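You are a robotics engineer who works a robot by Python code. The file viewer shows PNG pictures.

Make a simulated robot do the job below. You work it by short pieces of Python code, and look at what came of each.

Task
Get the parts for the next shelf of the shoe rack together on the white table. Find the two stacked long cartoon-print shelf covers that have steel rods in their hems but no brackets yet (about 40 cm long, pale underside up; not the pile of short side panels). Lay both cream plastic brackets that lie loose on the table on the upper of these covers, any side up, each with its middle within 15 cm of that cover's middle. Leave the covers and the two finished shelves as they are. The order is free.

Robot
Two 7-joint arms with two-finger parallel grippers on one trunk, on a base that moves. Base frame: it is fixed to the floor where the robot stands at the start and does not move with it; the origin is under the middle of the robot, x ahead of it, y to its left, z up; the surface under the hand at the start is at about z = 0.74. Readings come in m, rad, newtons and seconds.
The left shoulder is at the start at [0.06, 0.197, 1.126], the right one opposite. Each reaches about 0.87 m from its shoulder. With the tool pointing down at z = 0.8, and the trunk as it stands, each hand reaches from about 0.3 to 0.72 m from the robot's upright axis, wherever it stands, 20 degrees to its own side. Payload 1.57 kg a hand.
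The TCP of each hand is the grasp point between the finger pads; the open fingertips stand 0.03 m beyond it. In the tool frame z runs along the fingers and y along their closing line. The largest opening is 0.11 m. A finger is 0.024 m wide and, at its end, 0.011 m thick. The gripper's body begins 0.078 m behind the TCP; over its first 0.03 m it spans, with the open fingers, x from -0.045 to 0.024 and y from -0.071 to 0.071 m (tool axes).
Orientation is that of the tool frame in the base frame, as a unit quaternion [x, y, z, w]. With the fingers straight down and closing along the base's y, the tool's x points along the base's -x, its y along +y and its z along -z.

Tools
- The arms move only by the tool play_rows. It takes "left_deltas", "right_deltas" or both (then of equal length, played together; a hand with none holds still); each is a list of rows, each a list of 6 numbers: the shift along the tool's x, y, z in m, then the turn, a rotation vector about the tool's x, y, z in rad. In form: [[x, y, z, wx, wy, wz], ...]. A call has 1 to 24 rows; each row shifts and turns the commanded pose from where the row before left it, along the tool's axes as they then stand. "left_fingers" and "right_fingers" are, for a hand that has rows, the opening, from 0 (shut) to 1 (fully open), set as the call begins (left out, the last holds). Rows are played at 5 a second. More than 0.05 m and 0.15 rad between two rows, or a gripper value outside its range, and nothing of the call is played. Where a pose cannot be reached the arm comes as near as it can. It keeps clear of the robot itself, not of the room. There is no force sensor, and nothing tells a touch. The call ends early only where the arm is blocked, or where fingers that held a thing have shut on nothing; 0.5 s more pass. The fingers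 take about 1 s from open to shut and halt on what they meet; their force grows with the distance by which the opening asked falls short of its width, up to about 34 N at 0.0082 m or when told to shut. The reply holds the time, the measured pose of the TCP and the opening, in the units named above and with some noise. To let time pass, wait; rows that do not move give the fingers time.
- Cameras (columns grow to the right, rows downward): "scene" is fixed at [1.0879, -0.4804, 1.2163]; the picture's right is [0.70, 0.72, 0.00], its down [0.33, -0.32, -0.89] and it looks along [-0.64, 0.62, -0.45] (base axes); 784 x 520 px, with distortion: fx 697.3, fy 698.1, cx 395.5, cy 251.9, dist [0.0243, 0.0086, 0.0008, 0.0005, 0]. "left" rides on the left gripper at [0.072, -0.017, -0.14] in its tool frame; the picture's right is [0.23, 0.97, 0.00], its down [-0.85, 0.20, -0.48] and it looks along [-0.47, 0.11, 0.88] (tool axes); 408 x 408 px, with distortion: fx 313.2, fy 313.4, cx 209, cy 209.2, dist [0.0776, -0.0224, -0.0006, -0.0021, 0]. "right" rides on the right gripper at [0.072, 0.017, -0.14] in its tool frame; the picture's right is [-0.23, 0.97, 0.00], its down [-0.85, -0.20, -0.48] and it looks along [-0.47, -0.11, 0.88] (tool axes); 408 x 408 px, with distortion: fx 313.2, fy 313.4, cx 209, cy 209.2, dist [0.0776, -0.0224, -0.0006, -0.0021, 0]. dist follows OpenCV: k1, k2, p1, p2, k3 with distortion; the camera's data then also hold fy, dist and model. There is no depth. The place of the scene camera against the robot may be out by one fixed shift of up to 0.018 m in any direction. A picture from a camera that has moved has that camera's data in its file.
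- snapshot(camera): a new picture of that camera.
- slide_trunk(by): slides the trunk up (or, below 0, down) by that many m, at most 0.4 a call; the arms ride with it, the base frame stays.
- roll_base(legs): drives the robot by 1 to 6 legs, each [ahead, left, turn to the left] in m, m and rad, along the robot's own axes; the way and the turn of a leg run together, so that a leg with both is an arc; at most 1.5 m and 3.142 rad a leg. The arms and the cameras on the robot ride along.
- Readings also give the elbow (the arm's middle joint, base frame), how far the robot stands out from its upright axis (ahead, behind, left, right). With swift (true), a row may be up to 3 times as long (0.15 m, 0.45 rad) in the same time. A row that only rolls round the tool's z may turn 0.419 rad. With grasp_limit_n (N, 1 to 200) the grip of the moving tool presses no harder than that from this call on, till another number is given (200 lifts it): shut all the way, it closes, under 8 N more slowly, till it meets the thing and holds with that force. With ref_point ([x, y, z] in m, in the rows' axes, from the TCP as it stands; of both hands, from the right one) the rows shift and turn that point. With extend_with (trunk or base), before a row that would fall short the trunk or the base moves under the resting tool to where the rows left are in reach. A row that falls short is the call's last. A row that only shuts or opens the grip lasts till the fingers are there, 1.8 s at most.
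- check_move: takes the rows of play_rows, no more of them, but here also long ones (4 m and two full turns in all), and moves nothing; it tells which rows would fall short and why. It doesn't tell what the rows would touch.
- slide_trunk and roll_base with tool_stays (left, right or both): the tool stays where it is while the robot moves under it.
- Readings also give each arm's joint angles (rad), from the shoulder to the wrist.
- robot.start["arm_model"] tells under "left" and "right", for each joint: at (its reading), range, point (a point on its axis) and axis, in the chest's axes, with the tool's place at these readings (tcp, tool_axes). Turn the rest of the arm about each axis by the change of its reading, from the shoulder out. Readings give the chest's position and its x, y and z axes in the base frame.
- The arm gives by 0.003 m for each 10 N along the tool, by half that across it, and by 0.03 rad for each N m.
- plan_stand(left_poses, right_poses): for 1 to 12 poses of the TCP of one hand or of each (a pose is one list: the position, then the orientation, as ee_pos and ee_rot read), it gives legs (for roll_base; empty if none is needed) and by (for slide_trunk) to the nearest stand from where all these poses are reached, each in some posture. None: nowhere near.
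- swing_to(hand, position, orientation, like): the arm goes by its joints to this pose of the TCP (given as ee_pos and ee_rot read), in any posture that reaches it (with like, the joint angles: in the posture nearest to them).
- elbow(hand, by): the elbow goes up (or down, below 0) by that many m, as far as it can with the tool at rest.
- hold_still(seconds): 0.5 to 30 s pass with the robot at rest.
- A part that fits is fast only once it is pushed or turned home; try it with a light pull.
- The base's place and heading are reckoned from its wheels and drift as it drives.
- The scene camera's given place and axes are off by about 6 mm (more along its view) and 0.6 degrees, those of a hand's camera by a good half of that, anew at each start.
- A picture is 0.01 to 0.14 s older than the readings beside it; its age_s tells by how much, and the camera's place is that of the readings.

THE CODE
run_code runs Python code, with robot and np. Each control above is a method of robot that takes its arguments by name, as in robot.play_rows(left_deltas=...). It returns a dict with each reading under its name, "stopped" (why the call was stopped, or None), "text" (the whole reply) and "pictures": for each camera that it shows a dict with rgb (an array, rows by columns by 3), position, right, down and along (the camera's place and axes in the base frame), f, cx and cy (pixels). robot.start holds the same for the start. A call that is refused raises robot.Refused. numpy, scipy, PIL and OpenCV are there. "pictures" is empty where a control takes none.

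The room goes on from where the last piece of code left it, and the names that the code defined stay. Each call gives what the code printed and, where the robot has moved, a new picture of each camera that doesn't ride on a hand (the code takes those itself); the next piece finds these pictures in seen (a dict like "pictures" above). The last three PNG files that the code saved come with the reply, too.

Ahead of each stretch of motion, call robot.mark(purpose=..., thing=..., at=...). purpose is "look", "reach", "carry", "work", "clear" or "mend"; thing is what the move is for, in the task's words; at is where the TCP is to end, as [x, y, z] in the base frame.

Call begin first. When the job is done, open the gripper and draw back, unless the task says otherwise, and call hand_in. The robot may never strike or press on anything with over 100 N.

Request:
begin()

```text
The code runs in /workdir/runs/start0.
t: 0.0
left_ee_pos: [0.4572, 0.2138, 1.0493]
left_ee_rot: [0.0, 1.0, 0.0, 0.0]
left_opening: 0.1098
left_joint angles: [0.016, 0.246, -0.028, 1.852, 0.009, 1.042, -0.047]
left_elbow: [0.1714, 0.1984, 1.4219]
right_ee_pos: [0.4109, -0.1844, 1.0028]
right_ee_rot: [0.001, 1.0, 0.0, -0.002]
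right_opening: 0.1103
right_joint angles: [-0.106, 0.187, -0.075, 2.101, 0.019, 0.853, 0.021]
right_elbow: [0.1539, -0.187, 1.4251]
trunk travel left (down, up): [-0.621, 0.369]
robot x, y, heading: [0.0001, -0.0019, -0.003]
stands out: [0.502, 0.311, 0.291, 0.29]
chest position: [0.0023, -0.0002, 1.1263]
chest axes: [[1.0, 0.0, -0.0019], [0.0, 1.0, -0.0001], [0.0019, 0.0001, 1.0]]
at 0 s; pictures: scene
```

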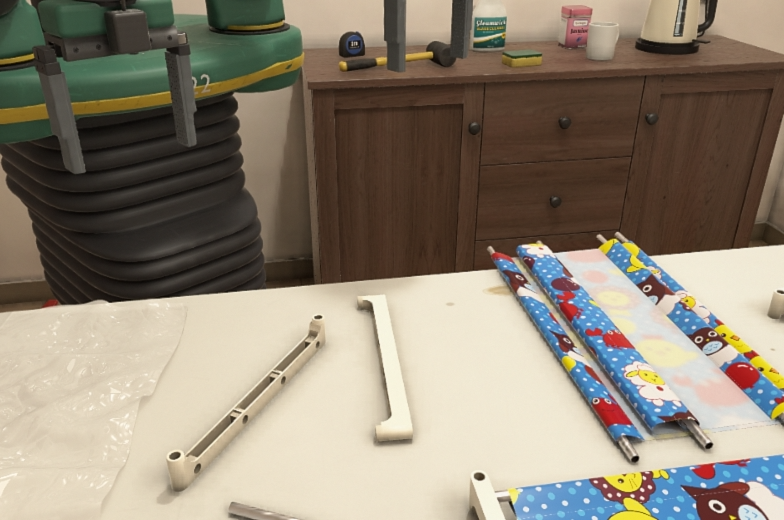

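```python
from PIL import Image
import cv2
print(robot.start.keys())
P={}
for c in ['scene','left','right']:
    r=robot.snapshot(camera=c)
    p=r['pictures'][c]; P[c]=p
    print(c,{k:v for k,v in p.items() if k!='rgb'})
    im=Image.fromarray(p['rgb']); im=im.resize((im.width*2,im.height*2),Image.LANCZOS); im.save(f'{c}0.png')
print(robot.start['arm_model'])
```

```text
dict_keys(['stopped', 'text', 't', 'left_ee_pos', 'left_ee_rot', 'left_opening', 'left_joint angles', 'left_elbow', 'right_ee_pos', 'right_ee_rot', 'right_opening', 'right_joint angles', 'right_elbow', 'trunk travel left (down, up)', 'robot x, y, heading', 'stands out', 'chest position', 'chest axes', 'pictures', 'arm_model'])
scene {'position': array([ 1.0879, -0.4804,  1.2163]), 'right': array([0.6986, 0.7155, 0.    ]), 'down': array([ 0.3253, -0.3176, -0.8907]), 'along': array([-0.6373,  0.6222, -0.4546]), 'f': 697.3, 'cx': 395.5, 'cy': 251.9, 'fy': 698.1, 'dist': array([0.0243, 0.0086, 0.0008, 0.0005, 0.    ]), 'model': 'radial', 'age_s': 0.064}
left {'position': array([0.3845, 0.1969, 1.1888]), 'right': array([-0.226 ,  0.9741,  0.0014]), 'down': array([0.8559, 0.1978, 0.4778]), 'along': array([ 0.4652,  0.1091, -0.8785]), 'f': 313.2, 'cx': 209.0, 'cy': 209.2, 'fy': 313.4, 'dist': array([ 0.0776, -0.0224, -0.0006, -0.0021,  0.    ]), 'model': 'radial', 'age_s': 0.013}
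right {'position': array([ 0.339 , -0.1683,  1.1443]), 'right': array([ 0.2278,  0.9738, -0.0011]), 'down': array([ 0.856 , -0.1997,  0.4767]), 'along': array([ 0.4639, -0.1095, -0.8791]), 'f': 313.2, 'cx': 209.0, 'cy': 209.2, 'fy': 313.4, 'dist': array([ 0.0776, -0.0224, -0.0006, -0.0021,  0.    ]), 'model': 'radial', 'age_s': 0.047}
{'left': {'at': [0.01553, 0.24662, -0.02827, 1.85162, 0.00803, 1.04266, -0.04695], 'range': [[-2.25147, 2.25147], [-0.31416, 2.70526], [-2.56563, 2.56563], [0.03491, 2.56563], [-2.86234, 2.86234], [-2.00713, 2.00713], [-3.00197, 3.00197]], 'point': [[0.0581, 0.1971, -0.0989], [0.0579, 0.1971, 0.0011], [0.0805, 0.1974, 0.0915], [0.1675, 0.1998, 0.2939], [0.2709, 0.2043, 0.2749], [0.4527, 0.2128, 0.1694], [0.4529, 0.2129, 0.0994]], 'axis': [[-0.0019, -0.0001, 1.0], [-0.0155, 0.9999, 0.0001], [-0.2422, -0.0037, -0.9702], [-0.0428, 0.9991, 0.0069], [-0.8642, -0.0405, 0.5016], [-0.0469, 0.9989, 0.0], [-0.0027, -0.0001, 1.0]], 'slides': [False, False, False, False, False, False, False], 'tcp': [0.4533, 0.2129, -0.0736], 'tool_axes': [[-1.0, 0.0, -0.0027], [0.0, 1.0, 0.0001], [0.0027, 0.0001, -1.0]]}, 'right': {'at': [-0.10681, 0.18623, -0.07522, 2.1012, 0.01833, 0.85399, 0.02077], 'range': [[-2.25147, 2.25147], [-0.31416, 2.70526], [-2.56563, 2.56563], [0.03491, 2.56563], [-2.86234, 2.86234], [-2.00713, 2.00713], [-3.00197, 3.00197]], 'point': [[0.0581, -0.1973, -0.0989], [0.0579, -0.1973, 0.0011], [0.0749, -0.1955, 0.0927], [0.1494, -0.1901, 0.2999], [0.2474, -0.1875, 0.2619], [0.4063, -0.1842, 0.1241], [0.4065, -0.1842, 0.0541]], 'axis': [[0.0019, 0.0001, -1.0], [-0.1066, 0.9943, -0.0001], [0.1822, 0.0196, 0.9831], [-0.0328, 0.9994, -0.0139], [0.7555, 0.0157, -0.655], [-0.0208, 0.9998, 0.0], [0.0026, 0.0, -1.0]], 'slides': [False, False, False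, False, False, False, False], 'tcp': [0.407, -0.1842, -0.1189], 'tool_axes': [[-1.0, 0.0, -0.0026], [0.0, 1.0, 0.0], [0.0026, 0.0, -1.0]]}}
at 0 s; pictures: scene0.png, left0.png, right0.png
```

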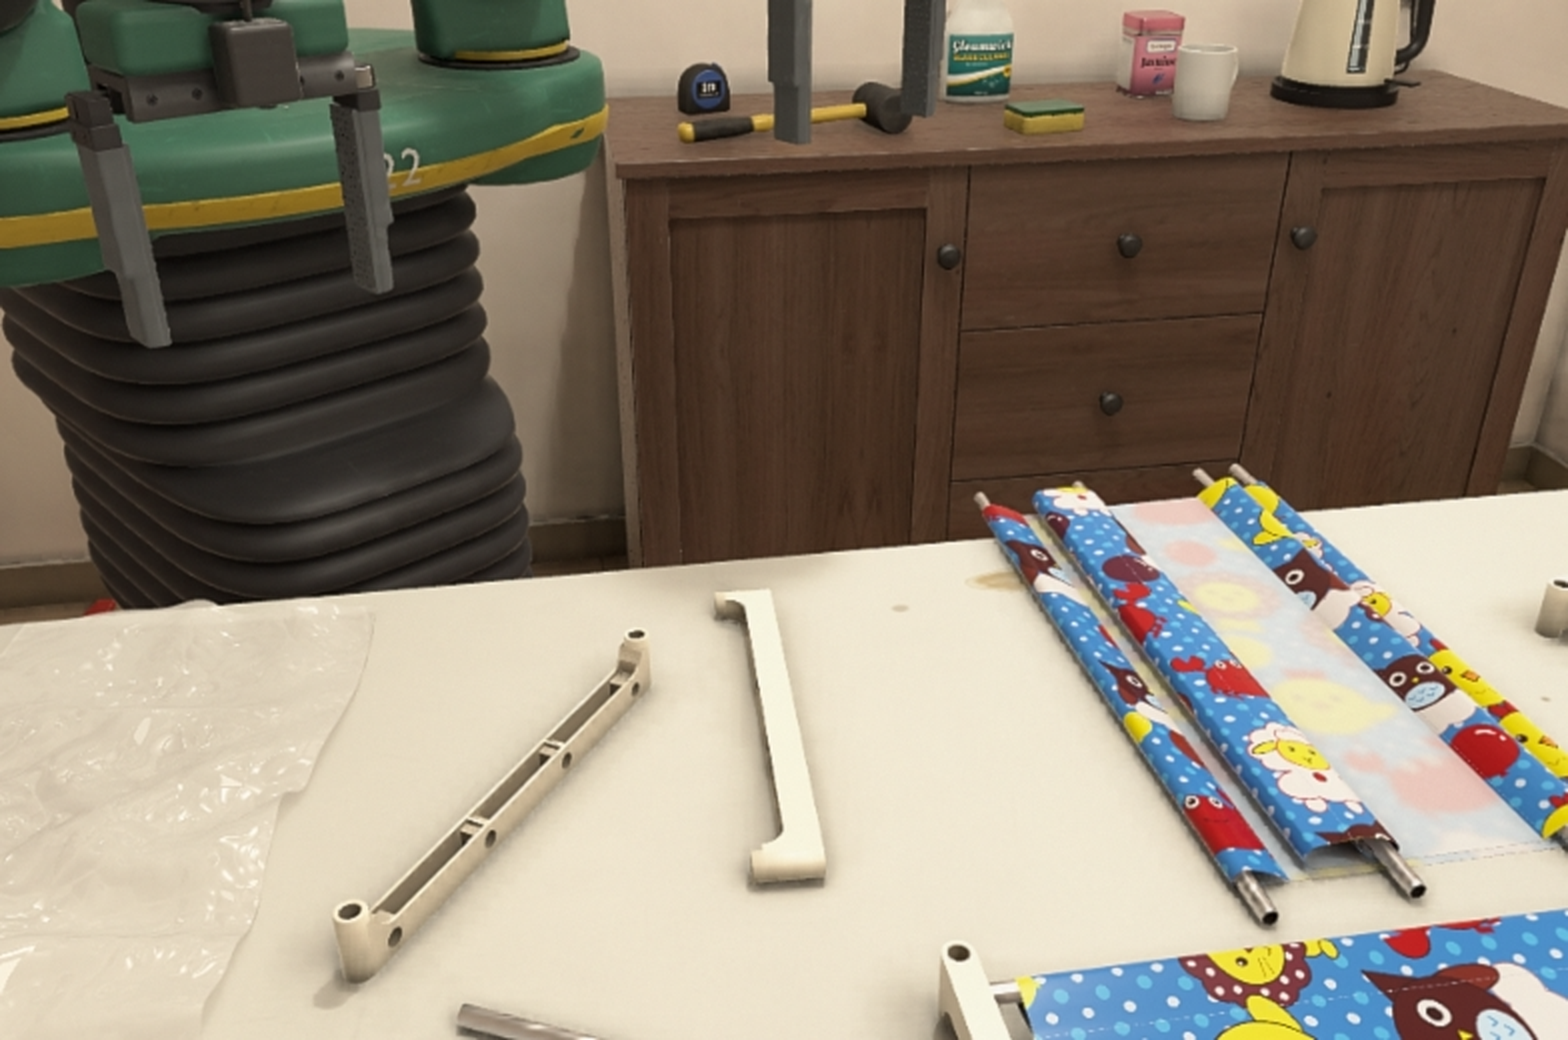

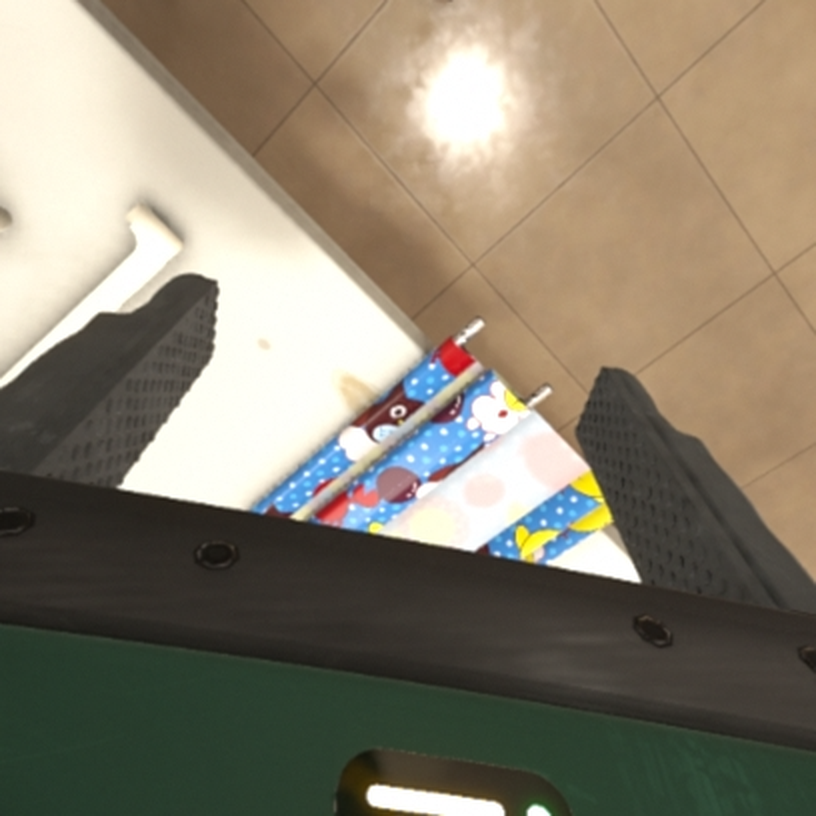

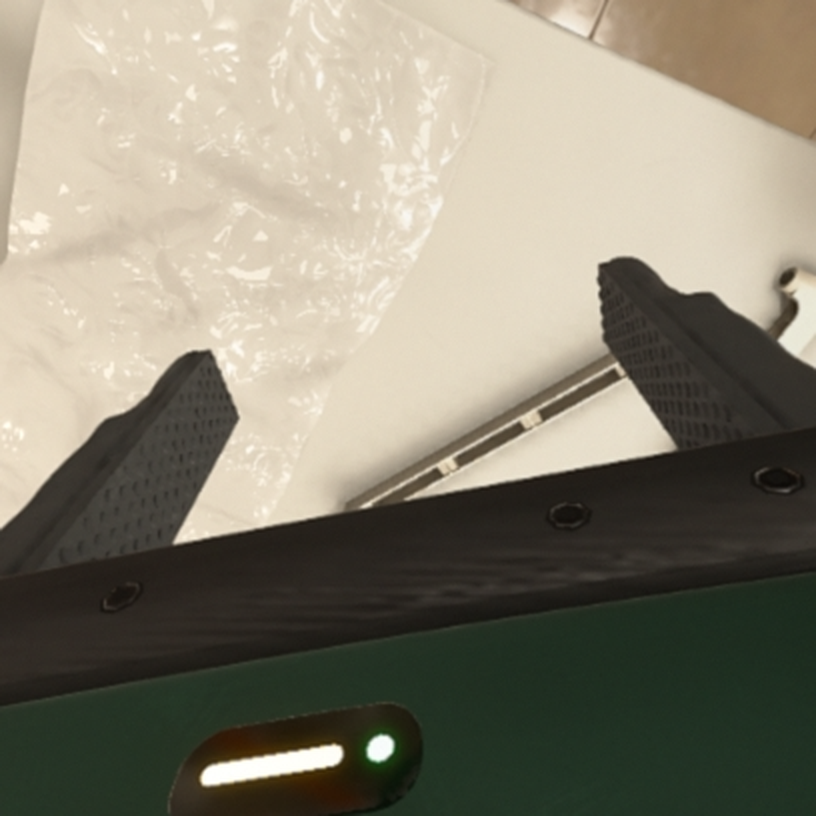

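```python
from scipy.spatial.transform import Rotation as R
def K(p): return np.array([[p['f'],0,p['cx']],[0,p.get('fy',p['f']),p['cy']],[0,0,1.]])
def ray(p,u,v):
    x,y=cv2.undistortPoints(np.array([[[u,v]]],float),K(p),np.array(p['dist'],float))[0,0]
    d=x*p['right']+y*p['down']+p['along']; return np.array(p['position']),d/np.linalg.norm(d)
def onz(p,u,v,z):
    o,d=ray(p,u,v); return o+d*(z-o[2])/d[2]
def proj(p,X):
    X=np.atleast_2d(X)-p['position']; M=np.array([p['right'],p['down'],p['along']])
    Y=X@M.T
    return cv2.projectPoints(Y,np.zeros(3),np.zeros(3),K(p),np.array(p['dist'],float))[0][:,0]
def tri(*obs):
    A=np.zeros((3,3));b=np.zeros(3);rs=[ray(*o) for o in obs]
    for o,d in rs:
        M=np.eye(3)-np.outer(d,d);A+=M;b+=M@o
    X=np.linalg.solve(A,b); return X,[float(np.linalg.norm(np.cross(X-o,d))) for o,d in rs]
def crop(p,box,s,name):
    im=Image.fromarray(p['rgb']).crop(box); im.resize((im.width*s,im.height*s),Image.BICUBIC).save(name)
def ortho(p,z,xr,yr,res,name):
    xs=np.arange(xr[1],xr[0],-res); ys=np.arange(yr[1],yr[0],-res)
    X,Y=np.meshgrid(xs,ys,indexing='ij')
    pts=np.stack([X.ravel(),Y.ravel(),np.full(X.size,z)],1)
    uv=proj(p,pts).reshape(len(xs),len(ys),2).astype(np.float32)
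    im=cv2.remap(p['rgb'],uv[...,0],uv[...,1],cv2.INTER_CUBIC)
    for x in np.arange(np.ceil(xr[0]*10)/10,xr[1],0.1):
        r=int((xr[1]-x)/res); cv2.line(im,(0,r),(im.shape[1],r),(0,160,0),1); cv2.putText(im,f'x{x:.1f}',(2,r-2),0,0.45,(255,0,0),1)
    for y in np.arange(np.ceil(yr[0]*10)/10,yr[1],0.1):
        c=int((yr[1]-y)/res); cv2.line(im,(c,0),(c,im.shape[0]),(0,160,0),1); cv2.putText(im,f'y{y:.1f}',(c+2,12),0,0.45,(255,0,0),1)
    Image.fromarray(im).save(name)
np.set_printoptions(precision=4,suppress=True)
S,L,Rr=P['scene'],P['left'],P['right']
print('stain',tri((S,450,303.7),(L,131.7,172)))
print('rod1',tri((S,490,248),(L,240,161.5)))
print('rod2',tri((S,539,242),(L,274,194.5)))
print('hole',tri((S,318,317),(Rr,393.5,138)))
ortho(S,0.74,(0.2,1.0),(-0.5,0.7),0.001,'o.png')
crop(S,(150,280,440,510),5,'c1.png')
crop(S,(470,220,784,480),4,'c2.png')
```

```text
stain (array([0.5813, 0.1205, 0.742 ]), [0.004885913712094194, 0.004885913712094249])
rod1 (array([0.5247, 0.2736, 0.7502]), [0.005479126074769746, 0.005479126074769775])
rod2 (array([0.5645, 0.3395, 0.7518]), [0.004578052279732262, 0.004578052279732141])
hole (array([ 0.4874, -0.0024,  0.7541]), [0.027954625026750505, 0.02795462502675036])
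at 0 s; pictures: o.png, c1.png, c2.png
```

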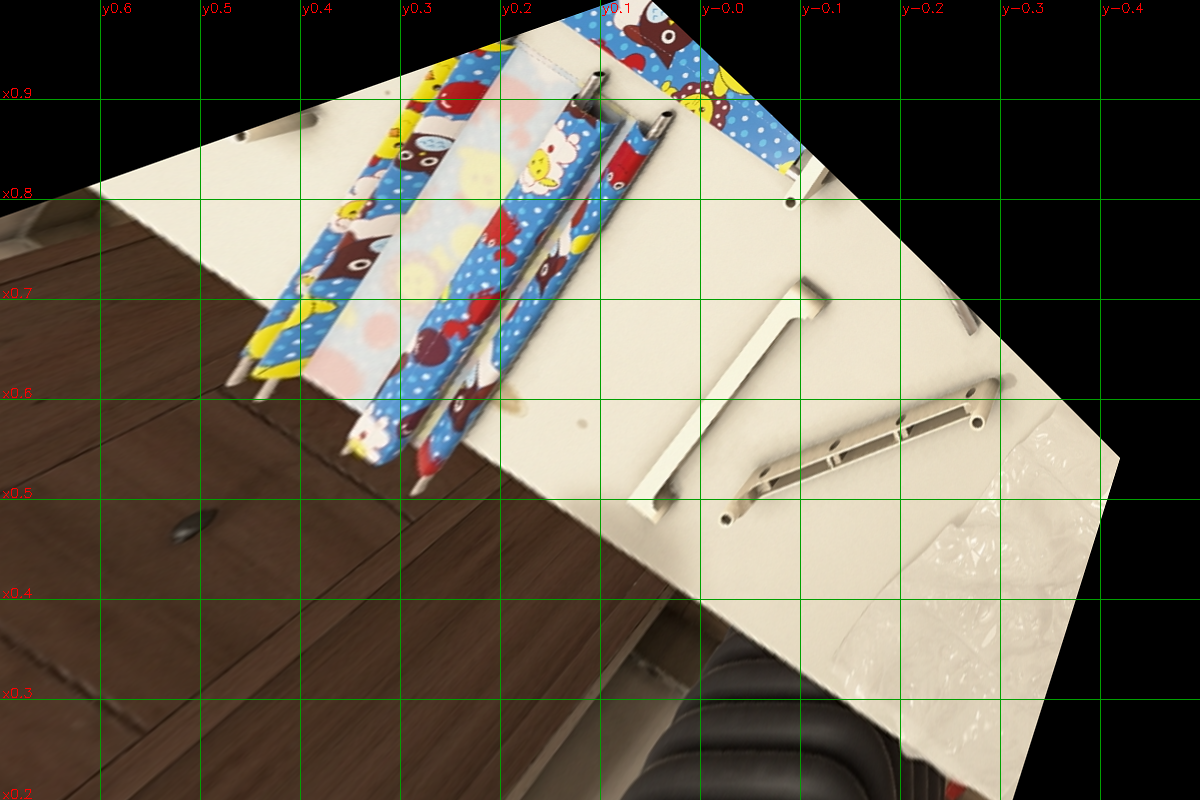

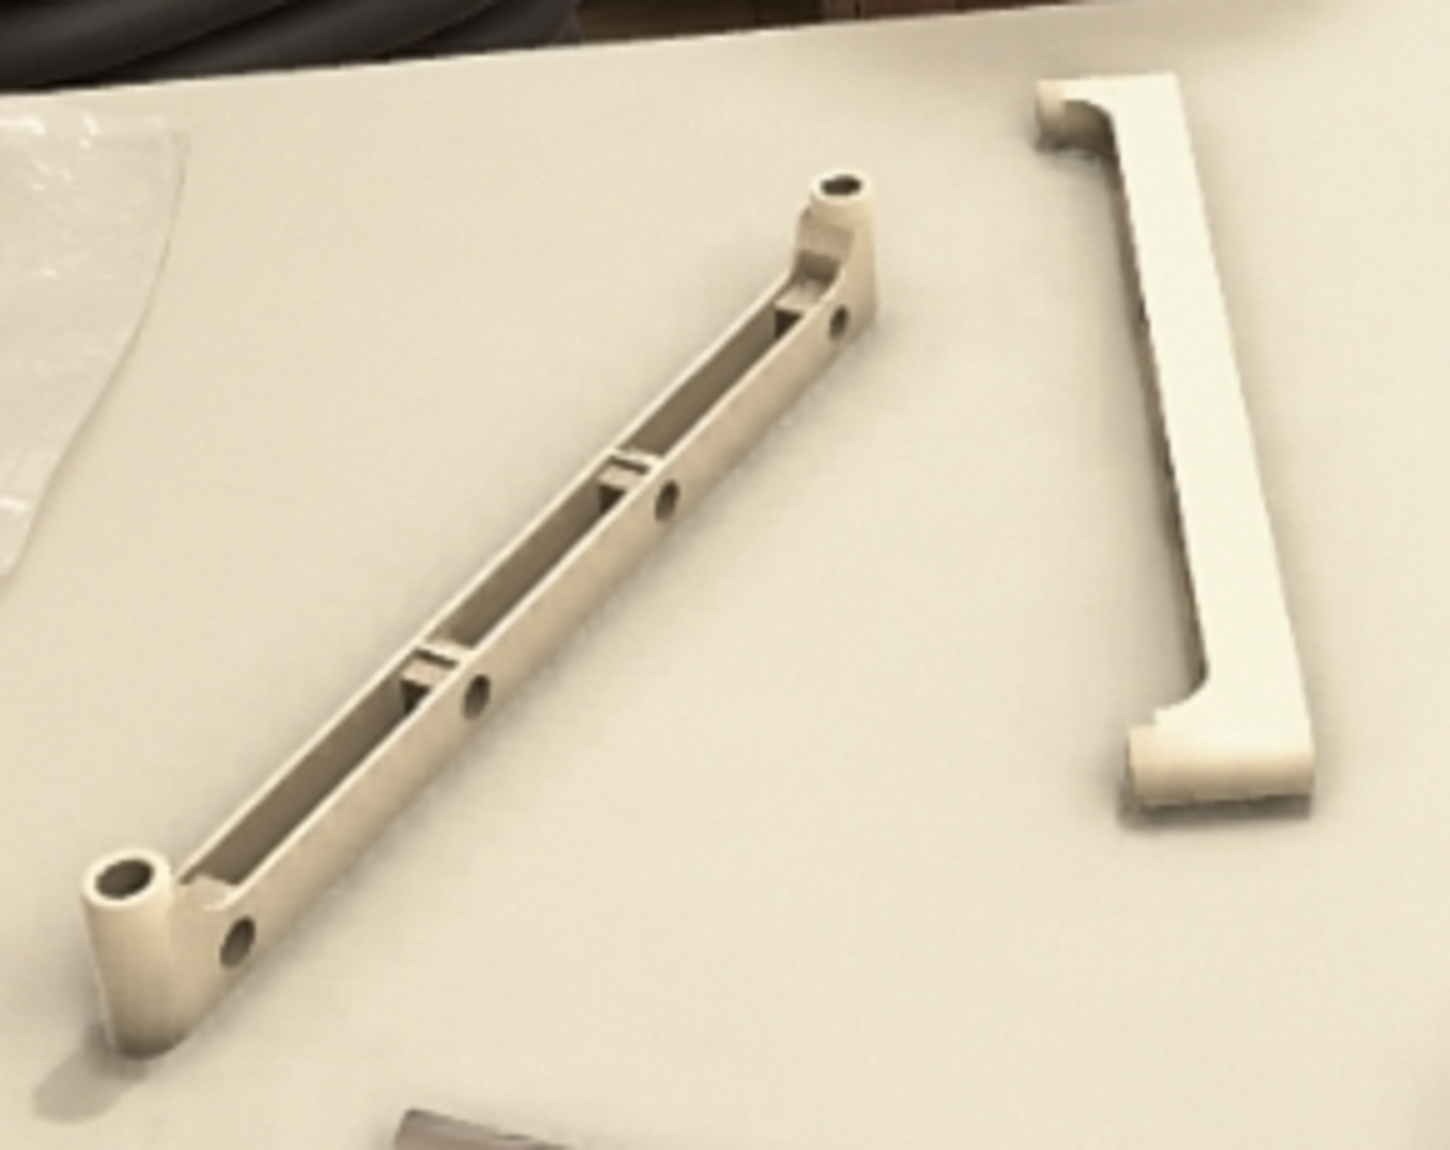

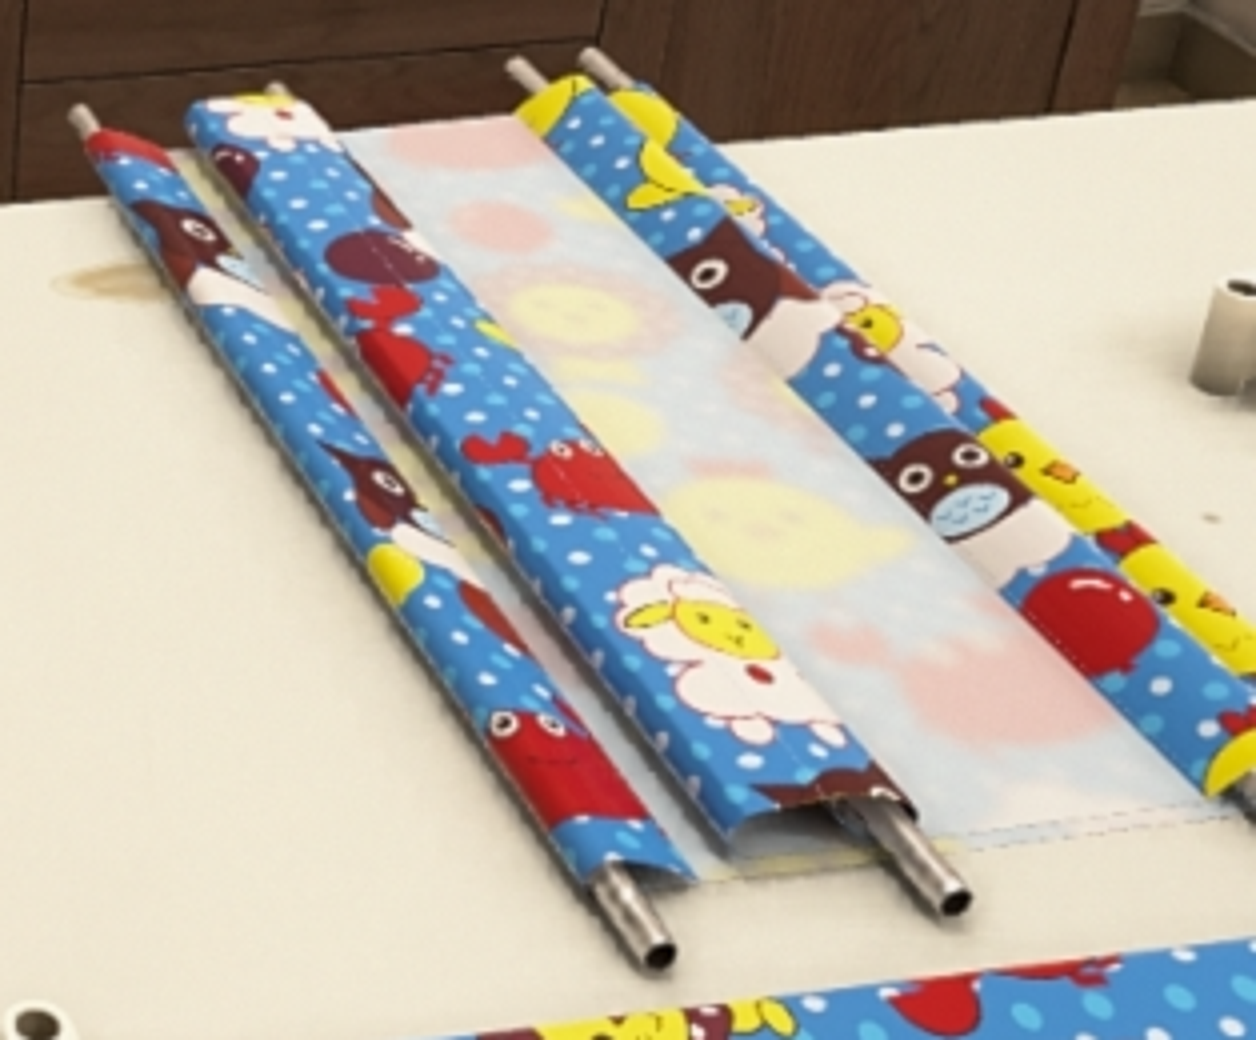

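```python
ortho(L,0.745,(0.4,0.8),(-0.1,0.5),0.0005,'o1.png')
ortho(Rr,0.76,(0.4,0.8),(-0.4,0.2),0.0005,'o2.png')
im=cv2.resize(S['rgb'][:200,:520],None,fx=3,fy=3,interpolation=cv2.INTER_CUBIC)
for h in ['left','right']:
    p=np.array(robot.start[h+'_ee_pos']);Rm=R.from_quat(robot.start[h+'_ee_rot'])
    for s in (-1,1):
        for x in(-.012,.012):
            for y in (0.055,0.066):
                uv=proj(S,p+Rm.apply([x,s*y,0.03]))[0]
                cv2.circle(im,(int((uv[0]+.5)*3),int((uv[1]+.5)*3)),2,(255,0,0),-1)
Image.fromarray(im).save('f.png')
print('A corner',tri((S,150+1172/5,280+73/5),(L,91.5,122)))
print('A hole',tri((L,65,108),(Rr,393.5,138)))
print('B rib1',tri((S,150+632/5,280+462/5),(Rr,266,208.5)))
print('B rib2',tri((S,150+437/5,280+655/5),(Rr,224,232.5)))
```

```text
A corner (array([0.5176, 0.0622, 0.7519]), [0.004377886008631888, 0.0043778860086319555])
A hole (array([0.5068, 0.0311, 0.7482]), [0.004514101902339466, 0.00451410190233939])
B rib1 (array([ 0.5591, -0.141 ,  0.7571]), [0.0027635712399422226, 0.0027635712399422395])
B rib2 (array([ 0.5846, -0.2065,  0.7574]), [0.002781509464022115, 0.002781509464022131])
at 0 s; pictures: o1.png, o2.png, f.png
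```

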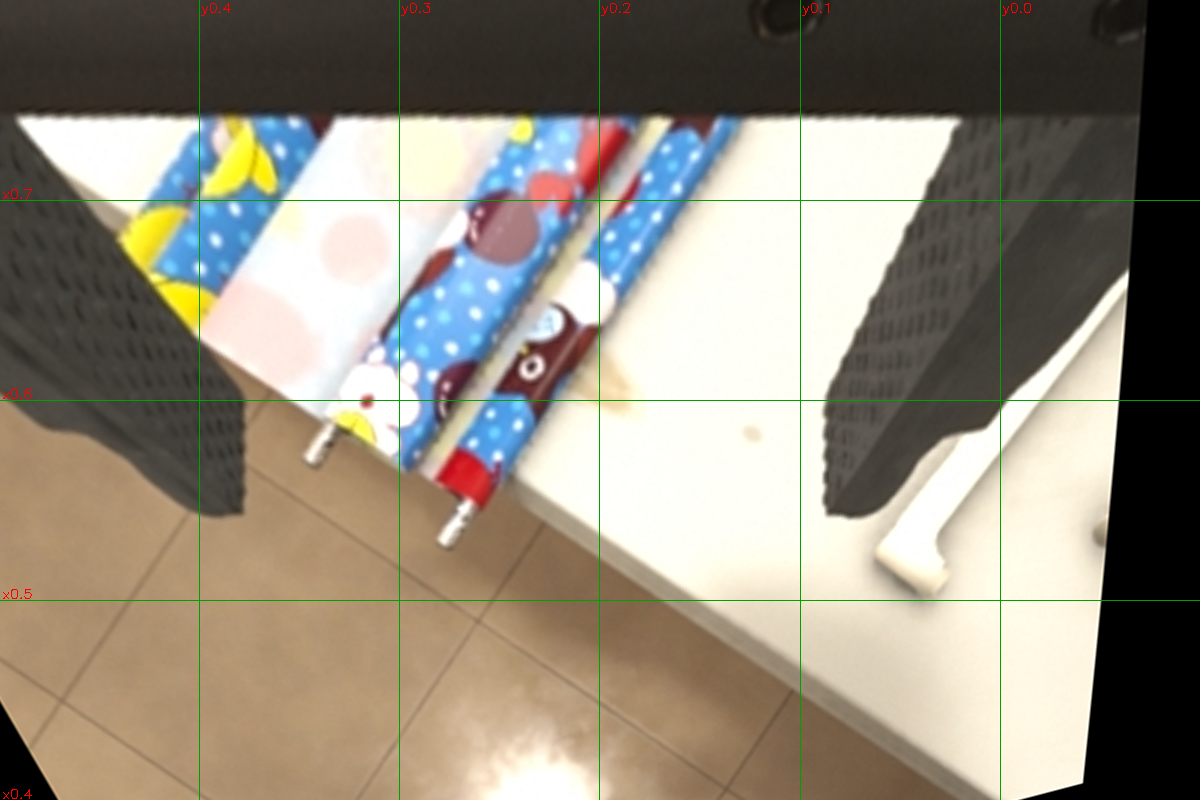

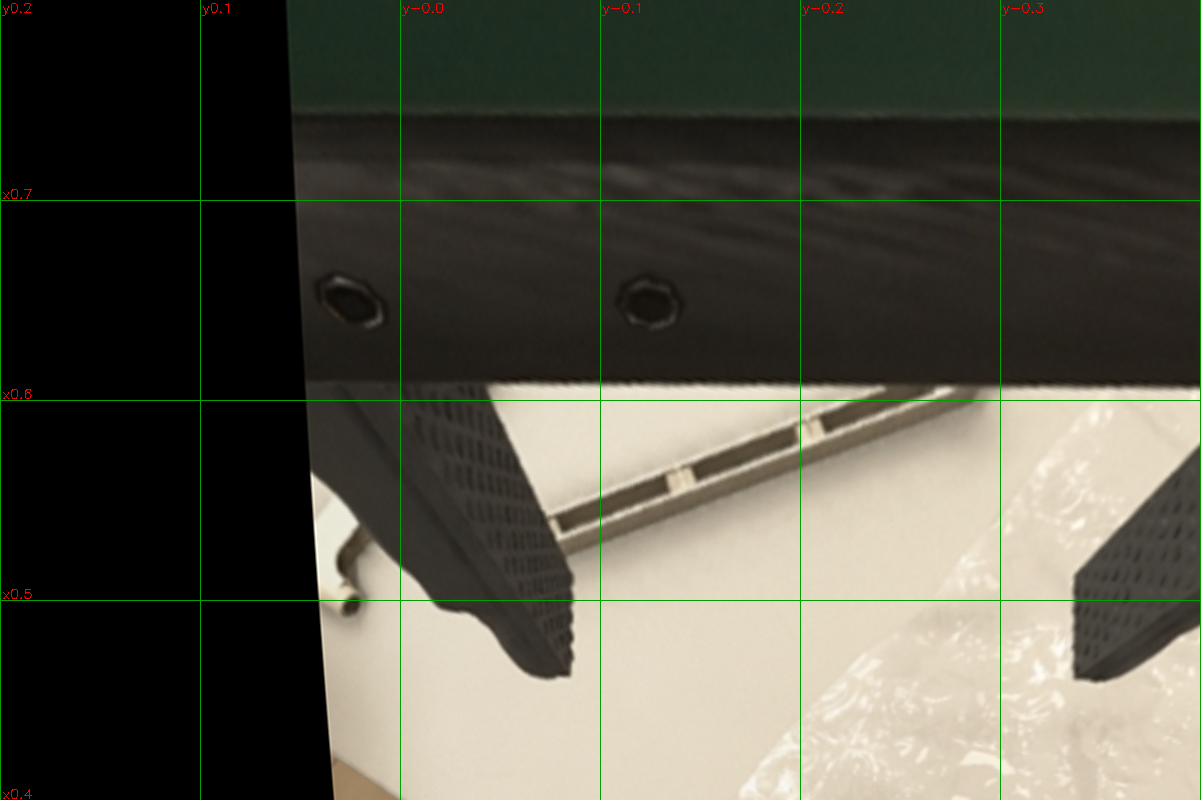

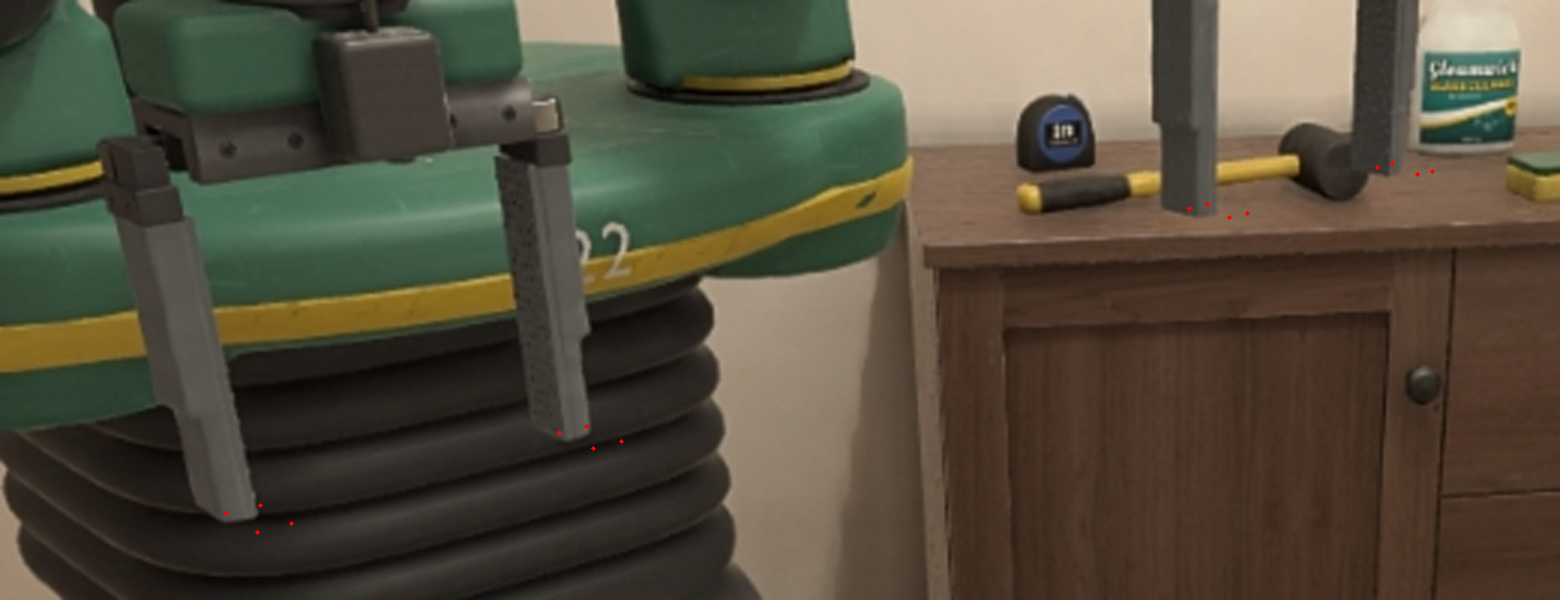

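```python
from scipy.optimize import least_squares
def adj(p,d):
    q=dict(p); r=R.from_rotvec(d[3:6]); q['position']=p['position']+d[:3]
    for k in('right','down','along'): q[k]=r.apply(np.array(p[k]))
    return q
def fp(h,x,y):
    return np.array(robot.start[h+'_ee_pos'])+R.from_quat(robot.start[h+'_ee_rot']).apply([x,y,0.03])
F=[(fp('right',.012,-.066),226,521),(fp('right',.012,-.055),257,517),(fp('right',-.012,-.066),196,507),
(fp('right',.012,.055),566,441),(fp('right',.012,.066),590,435),(fp('right',-.012,.055),533,428),
(fp('left',-.012,-.066),1163,208),(fp('left',.012,-.066),1198,215),(fp('left',.012,-.055),1217,212),
(fp('left',-.012,.055),1352,169),(fp('left',.012,.055),1388,176),(fp('left',.012,.066),1401,173)]
OB={'stain':[('S',450-.25,303.7),('L',131.7,171.7)],'rod1':[('S',489,246.5),('L',240,161.5)],'rod2':[('S',538.3,241.5),('L',274,194.5)],
'Ahole':[('S',150+1038/5-.5,280+108/5-.5),('L',65,107),('R',393.5,138)],
'rib1':[('S',150+632/5-.5,280+462/5-.5),('R',266,208.5)],'rib2':[('S',150+437/5-.5,280+655/5-.5),('R',224,232.5)],
'bag':[('S',150+188/5-.5,280+130/5-.5),('R',245.5,29.5)]}
def cams(x): return {'S':adj(S,x[:6]),'L':adj(L,x[6:12]),'R':adj(Rr,x[12:18])}
def res(x):
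    C=cams(x);r=[]
    for X,u,v in F: r+=list((proj(C['S'],X)[0]-[u/3-.5,v/3-.5])/1.5)
    for i,(k,o) in enumerate(OB.items()):
        X=x[18+3*i:21+3*i]
        for c,u,v in o: r+=list(proj(C[c],X)[0]-[u,v])
    r+=list(x[:3]/0.012)+list(x[3:6]/0.008)+list(x[6:9]/0.003)+list(x[9:12]/0.005)+list(x[12:15]/0.003)+list(x[15:18]/0.005)
    return np.array(r)
C=cams(np.zeros(18))
x0=np.r_[np.zeros(18),np.concatenate([tri(*[(C[c],u,v) for c,u,v in o])[0] for o in OB.values()])]
sol=least_squares(res,x0,x_scale=0.01);x=sol.x;print(x[:18].reshape(3,6),sol.cost)
for i,k in enumerate(OB):print(k,x[18+3*i:21+3*i])
dS=x[:6].copy();C=cams(x);S2=C['S']
c1=lambda u,v:(150+u/5-.5,280+v/5-.5)
c2=lambda u,v:(470+u/4-.5,220+v/4-.5)
for n,uv,z in [('A far outer',c1(1172,73),.758),('A near outer',c1(1312,750),.758),('A far inner',c1(1113,118),.758),('A near inner',c1(1208,670),.758),('A near tip',c1(1130,765),.749),('A near back',c1(1314,770),.749),
 ('B top1',c1(840,185),.782),('B top2',c1(124,878),.782),('B bot2',c1(143,1035),.74),
 ('ch far L',c2(517,115),.743),('ch near L',c2(1225,818),.743),('ch near R',c2(925,848),.743),('up near R',c2(730,860),.743),('rod up near',c2(955,902),.749),('rod low near',c2(657,955),.746),('rod up far',c2(276,88),.749),('rodL far',c2(515,64),.752),('hem top near',c2(900,795),.756)]:
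    print(n,onz(S2,*uv,z))
```

```text
[[ 0.0217  0.0115 -0.0051  0.0011  0.0108  0.016 ]
 [-0.0025 -0.0005 -0.0018 -0.0009  0.0036  0.0006]
 [ 0.0021  0.0004 -0.0002  0.     -0.0023 -0.0001]] 348.98115967847804
stain [0.5813 0.1236 0.7393]
rod1 [0.5229 0.2756 0.7511]
rod2 [0.5631 0.3418 0.7508]
Ahole [0.5048 0.0305 0.7494]
rib1 [ 0.5651 -0.1379  0.7547]
rib2 [ 0.5913 -0.2034  0.7545]
bag [ 0.3458 -0.1277  0.7401]
A far outer [0.5268 0.0572 0.758 ]
A near outer [ 0.7368 -0.0989  0.758 ]
A far inner [0.5332 0.0311 0.758 ]
A near inner [ 0.7058 -0.0973  0.758 ]
A near tip [ 0.7079 -0.1202  0.749 ]
A near back [ 0.7338 -0.0953  0.749 ]
B top1 [ 0.5422 -0.0612  0.782 ]
B top2 [ 0.6362 -0.2903  0.782 ]
B bot2 [ 0.6293 -0.2896  0.74  ]
ch far L [0.631  0.4011 0.743 ]
ch near L [0.9673 0.1813 0.743 ]
ch near R [0.9219 0.117  0.743 ]
up near R [0.8915 0.0784 0.743 ]
rod up near [0.9377 0.0964 0.749 ]
rod low near [0.8975 0.0327 0.746 ]
rod up far [0.5612 0.3449 0.749 ]
rodL far [0.6156 0.4224 0.752 ]
hem top near [0.9143 0.1149 0.756 ]
at 0 s; pictures: none, as the robot has not moved
```

```python
r=res(x);print(r[:24].reshape(-1,2)*1.5);print(r[24:-18].reshape(-1,2));print(r[-18:])
def ori(yaw,lean=0):
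    # fingers down, leaning forward (along yaw direction) by lean degrees
    return R.from_euler('z',yaw,degrees=True)*R.from_euler('y',-lean,degrees=True)*R.from_quat([0,1,0,0])
def delta(p0,r0,p1,r1):
    return list(r0.inv().apply(np.array(p1)-p0))+list((r0.inv()*r1).as_rotvec())
st=robot.start
def pose(h,s=None):
    s=s or st; return np.array(s[h+'_ee_pos']),R.from_quat(s[h+'_ee_rot'])
def chk(h,W):
    p,r=pose(h);rows=[]
    for q,o in W: rows.append([float(a) for a in delta(p,r,q,o)]);p,r=np.array(q),o
    return robot.check_move(**{h+'_deltas':rows})['text']
for lean in (0,10,20,30):
    print(lean,chk('left',[([.625,-.025,.85],ori(-37,lean)),([.625,-.025,.775],ori(-37,lean)),([.625,-.025,.85],ori(-37,lean)),([.75,.3,.85],ori(-33,lean)),([.75,.3,.78],ori(-33,lean)),([.75,.3,.85],ori(-33,lean)),([.575,-.172,.85],ori(-68,lean)),([.575,-.172,.775],ori(-68,lean))]))
```

```text
[[-5.9966 -3.6826]
 [-5.2287 -4.9217]
 [13.4531  7.0792]
 [-8.291  -2.8491]
 [-7.2766 -2.9558]
 [13.4258  6.4416]
 [15.7901  4.0079]
 [-8.8442 -1.2022]
 [-8.9592 -1.5012]
 [16.5267  3.2185]
 [-8.4902 -1.5378]
 [-7.5081 -1.654 ]]
[[-0.5493  0.0965]
 [ 0.355   0.509 ]
 [ 0.6768 -0.2251]
 [-0.3802 -0.5852]
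 [ 0.1195 -0.0588]
 [-0.0704 -0.1183]
 [ 0.2531 -0.2022]
 [ 0.1003 -0.2672]
 [-0.2327  0.1629]
 [-0.009   0.0042]
 [ 0.0126  0.003 ]
 [-0.2266  0.0742]
 [ 0.3581  0.0662]
 [-0.0436  0.0124]
 [ 0.0393  0.0065]]
[ 1.8101  0.9592 -0.4222  0.1333  1.3561  1.9989 -0.8441 -0.1767 -0.585
 -0.1737  0.7163  0.1244  0.7162  0.1186 -0.0578  0.0089 -0.4667 -0.0156]
0 left hand would fall short: row 4, 5, 6, 7, 8 (row 4: the arm is stretched; short by 0.197 m and 0.052 rad; no clear posture reaches the last pose from here; it does with the base 0.071 m ahead and -0.071 to the left; it does with the tool turned by [-0.489, -0.192, 0.0] rad about the base axes; with extend_with the robot looks for a place from which the rows are in reach)
10 left hand would fall short: row 4, 5, 6, 7 (row 4: the arm is stretched; short by 0.086 m and 0.017 rad; another posture of the arm reaches the last pose; with extend_with the robot looks for a place from which the rows are in reach)
20 left hand would fall short: row 4, 5, 6 (row 4: the arm is stretched; short by 0.023 m and 0.0 rad; another posture of the arm reaches the last pose; with extend_with the robot looks for a place from which the rows are in reach)
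30 every row is in reach
at 0 s; pictures: scene
```

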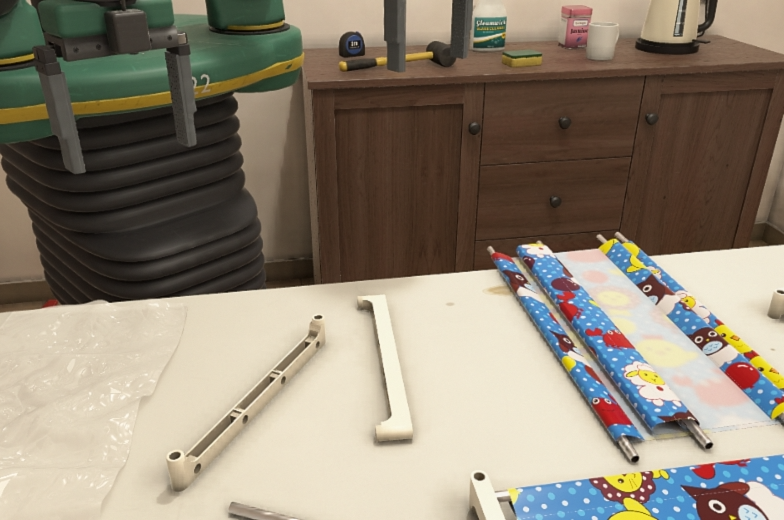

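```python
F=[(fp('right',-.012,-.066),226,521),(fp('right',-.012,-.055),257,517),(fp('right',.012,-.066),196,507),
(fp('right',-.012,.055),566,441),(fp('right',-.012,.066),590,435),(fp('right',.012,.055),533,428),
(fp('left',.012,-.066),1163,208),(fp('left',-.012,-.066),1198,215),(fp('left',-.012,-.055),1217,212),
(fp('left',.012,.055),1352,169),(fp('left',-.012,.055),1388,176),(fp('left',-.012,.066),1401,173)]
sol=least_squares(res,x0,x_scale=0.01);x=sol.x;print(x[:18].reshape(3,6),sol.cost)
for i,k in enumerate(OB):print(k,x[18+3*i:21+3*i])
dS=x[:6].copy();C=cams(x);S2=C['S']
for n,uv,z in [('A far outer',c1(1172,73),.758),('A near outer',c1(1312,750),.758),('A far inner',c1(1113,118),.758),('A near inner',c1(1208,670),.758),('A near tip',c1(1130,765),.749),('A near back',c1(1314,770),.749),
 ('B top1',c1(840,185),.778),('B top2',c1(124,878),.778),('B bot2',c1(143,1030),.74),
 ('ch far L',c2(517,115),.743),('ch near L',c2(1225,818),.743),('ch near R',c2(925,848),.743),('up near R',c2(730,860),.743),('rod up near',c2(955,902),.749),('rod low near',c2(657,955),.746),('rod up far',c2(276,88),.749),('rodL far',c2(515,64),.752),('hem top near',c2(900,795),.756)]:
    print(n,onz(S2,*uv,z))
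for lean in (20,25,30):
  for tx,ty in ((.745,.305),(.73,.315)):
    print(lean,tx,chk('left',[([.62,-.025,.85],ori(-37,lean)),([.62,-.025,.775],ori(-37,lean)),([.62,-.025,.85],ori(-37,lean)),([tx,ty,.84],ori(-33,lean)),([tx,ty,.78],ori(-33,lean)),([tx-.03,ty,.85],ori(-33,lean)),([.57,-.16,.85],ori(-68,lean)),([.57,-.16,.775],ori(-68,lean))]))
crop(L,(110,140,330,300),6,'c1.png')
crop(S,(590,380,784,480),8,'c2.png')
```

```text
[[ 0.0142  0.004  -0.0023  0.0035  0.0018  0.0008]
 [-0.0008  0.0021 -0.0005  0.0029  0.001   0.0006]
 [ 0.0035  0.0021 -0.0003  0.0023 -0.0034 -0.0034]] 6.156652647299651
stain [0.5855 0.1272 0.7373]
rod1 [0.5277 0.2812 0.748 ]
rod2 [0.5686 0.3483 0.7477]
Ahole [0.5084 0.0338 0.7475]
rib1 [ 0.5674 -0.1362  0.7539]
rib2 [ 0.593  -0.2022  0.7542]
bag [ 0.3481 -0.124   0.7373]
A far outer [0.5328 0.0582 0.758 ]
A near outer [ 0.7387 -0.0994  0.758 ]
A far inner [0.5388 0.0321 0.758 ]
A near inner [ 0.708  -0.0976  0.758 ]
A near tip [ 0.7098 -0.1206  0.749 ]
A near back [ 0.7358 -0.0958  0.749 ]
B top1 [ 0.5413 -0.0566  0.778 ]
B top2 [ 0.6322 -0.2884  0.778 ]
B bot2 [ 0.6288 -0.2885  0.74  ]
ch far L [0.6403 0.4031 0.743 ]
ch near L [0.9729 0.1814 0.743 ]
ch near R [0.9265 0.1166 0.743 ]
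up near R [0.8956 0.0779 0.743 ]
rod up near [0.942  0.0957 0.749 ]
rod low near [0.9008 0.0318 0.746 ]
rod up far [0.5703 0.3465 0.749 ]
rodL far [0.6251 0.4245 0.752 ]
hem top near [0.9187 0.1145 0.756 ]
20 0.745 left hand would fall short: row 4, 5 (row 4: the arm is stretched; short by 0.019 m and 0.0 rad; another posture of the arm reaches the last pose; with extend_with the robot looks for a place from which the rows are in reach)
20 0.73 left hand would fall short: row 5 (row 5: the arm is stretched; short by 0.031 m and 0.0 rad; another posture of the arm reaches the last pose; with extend_with the robot looks for a place from which the rows are in reach)
25 0.745 left hand would fall short: row 5 (row 5: the arm is stretched; short by 0.031 m and 0.0 rad; another posture of the arm reaches the last pose; with extend_with the robot looks for a place from which the rows are in reach)
25 0.73 every row is in reach
30 0.745 every row is in reach
30 0.73 every row is in reach
at 0 s; pictures: scene, c1.png, c2.png
```

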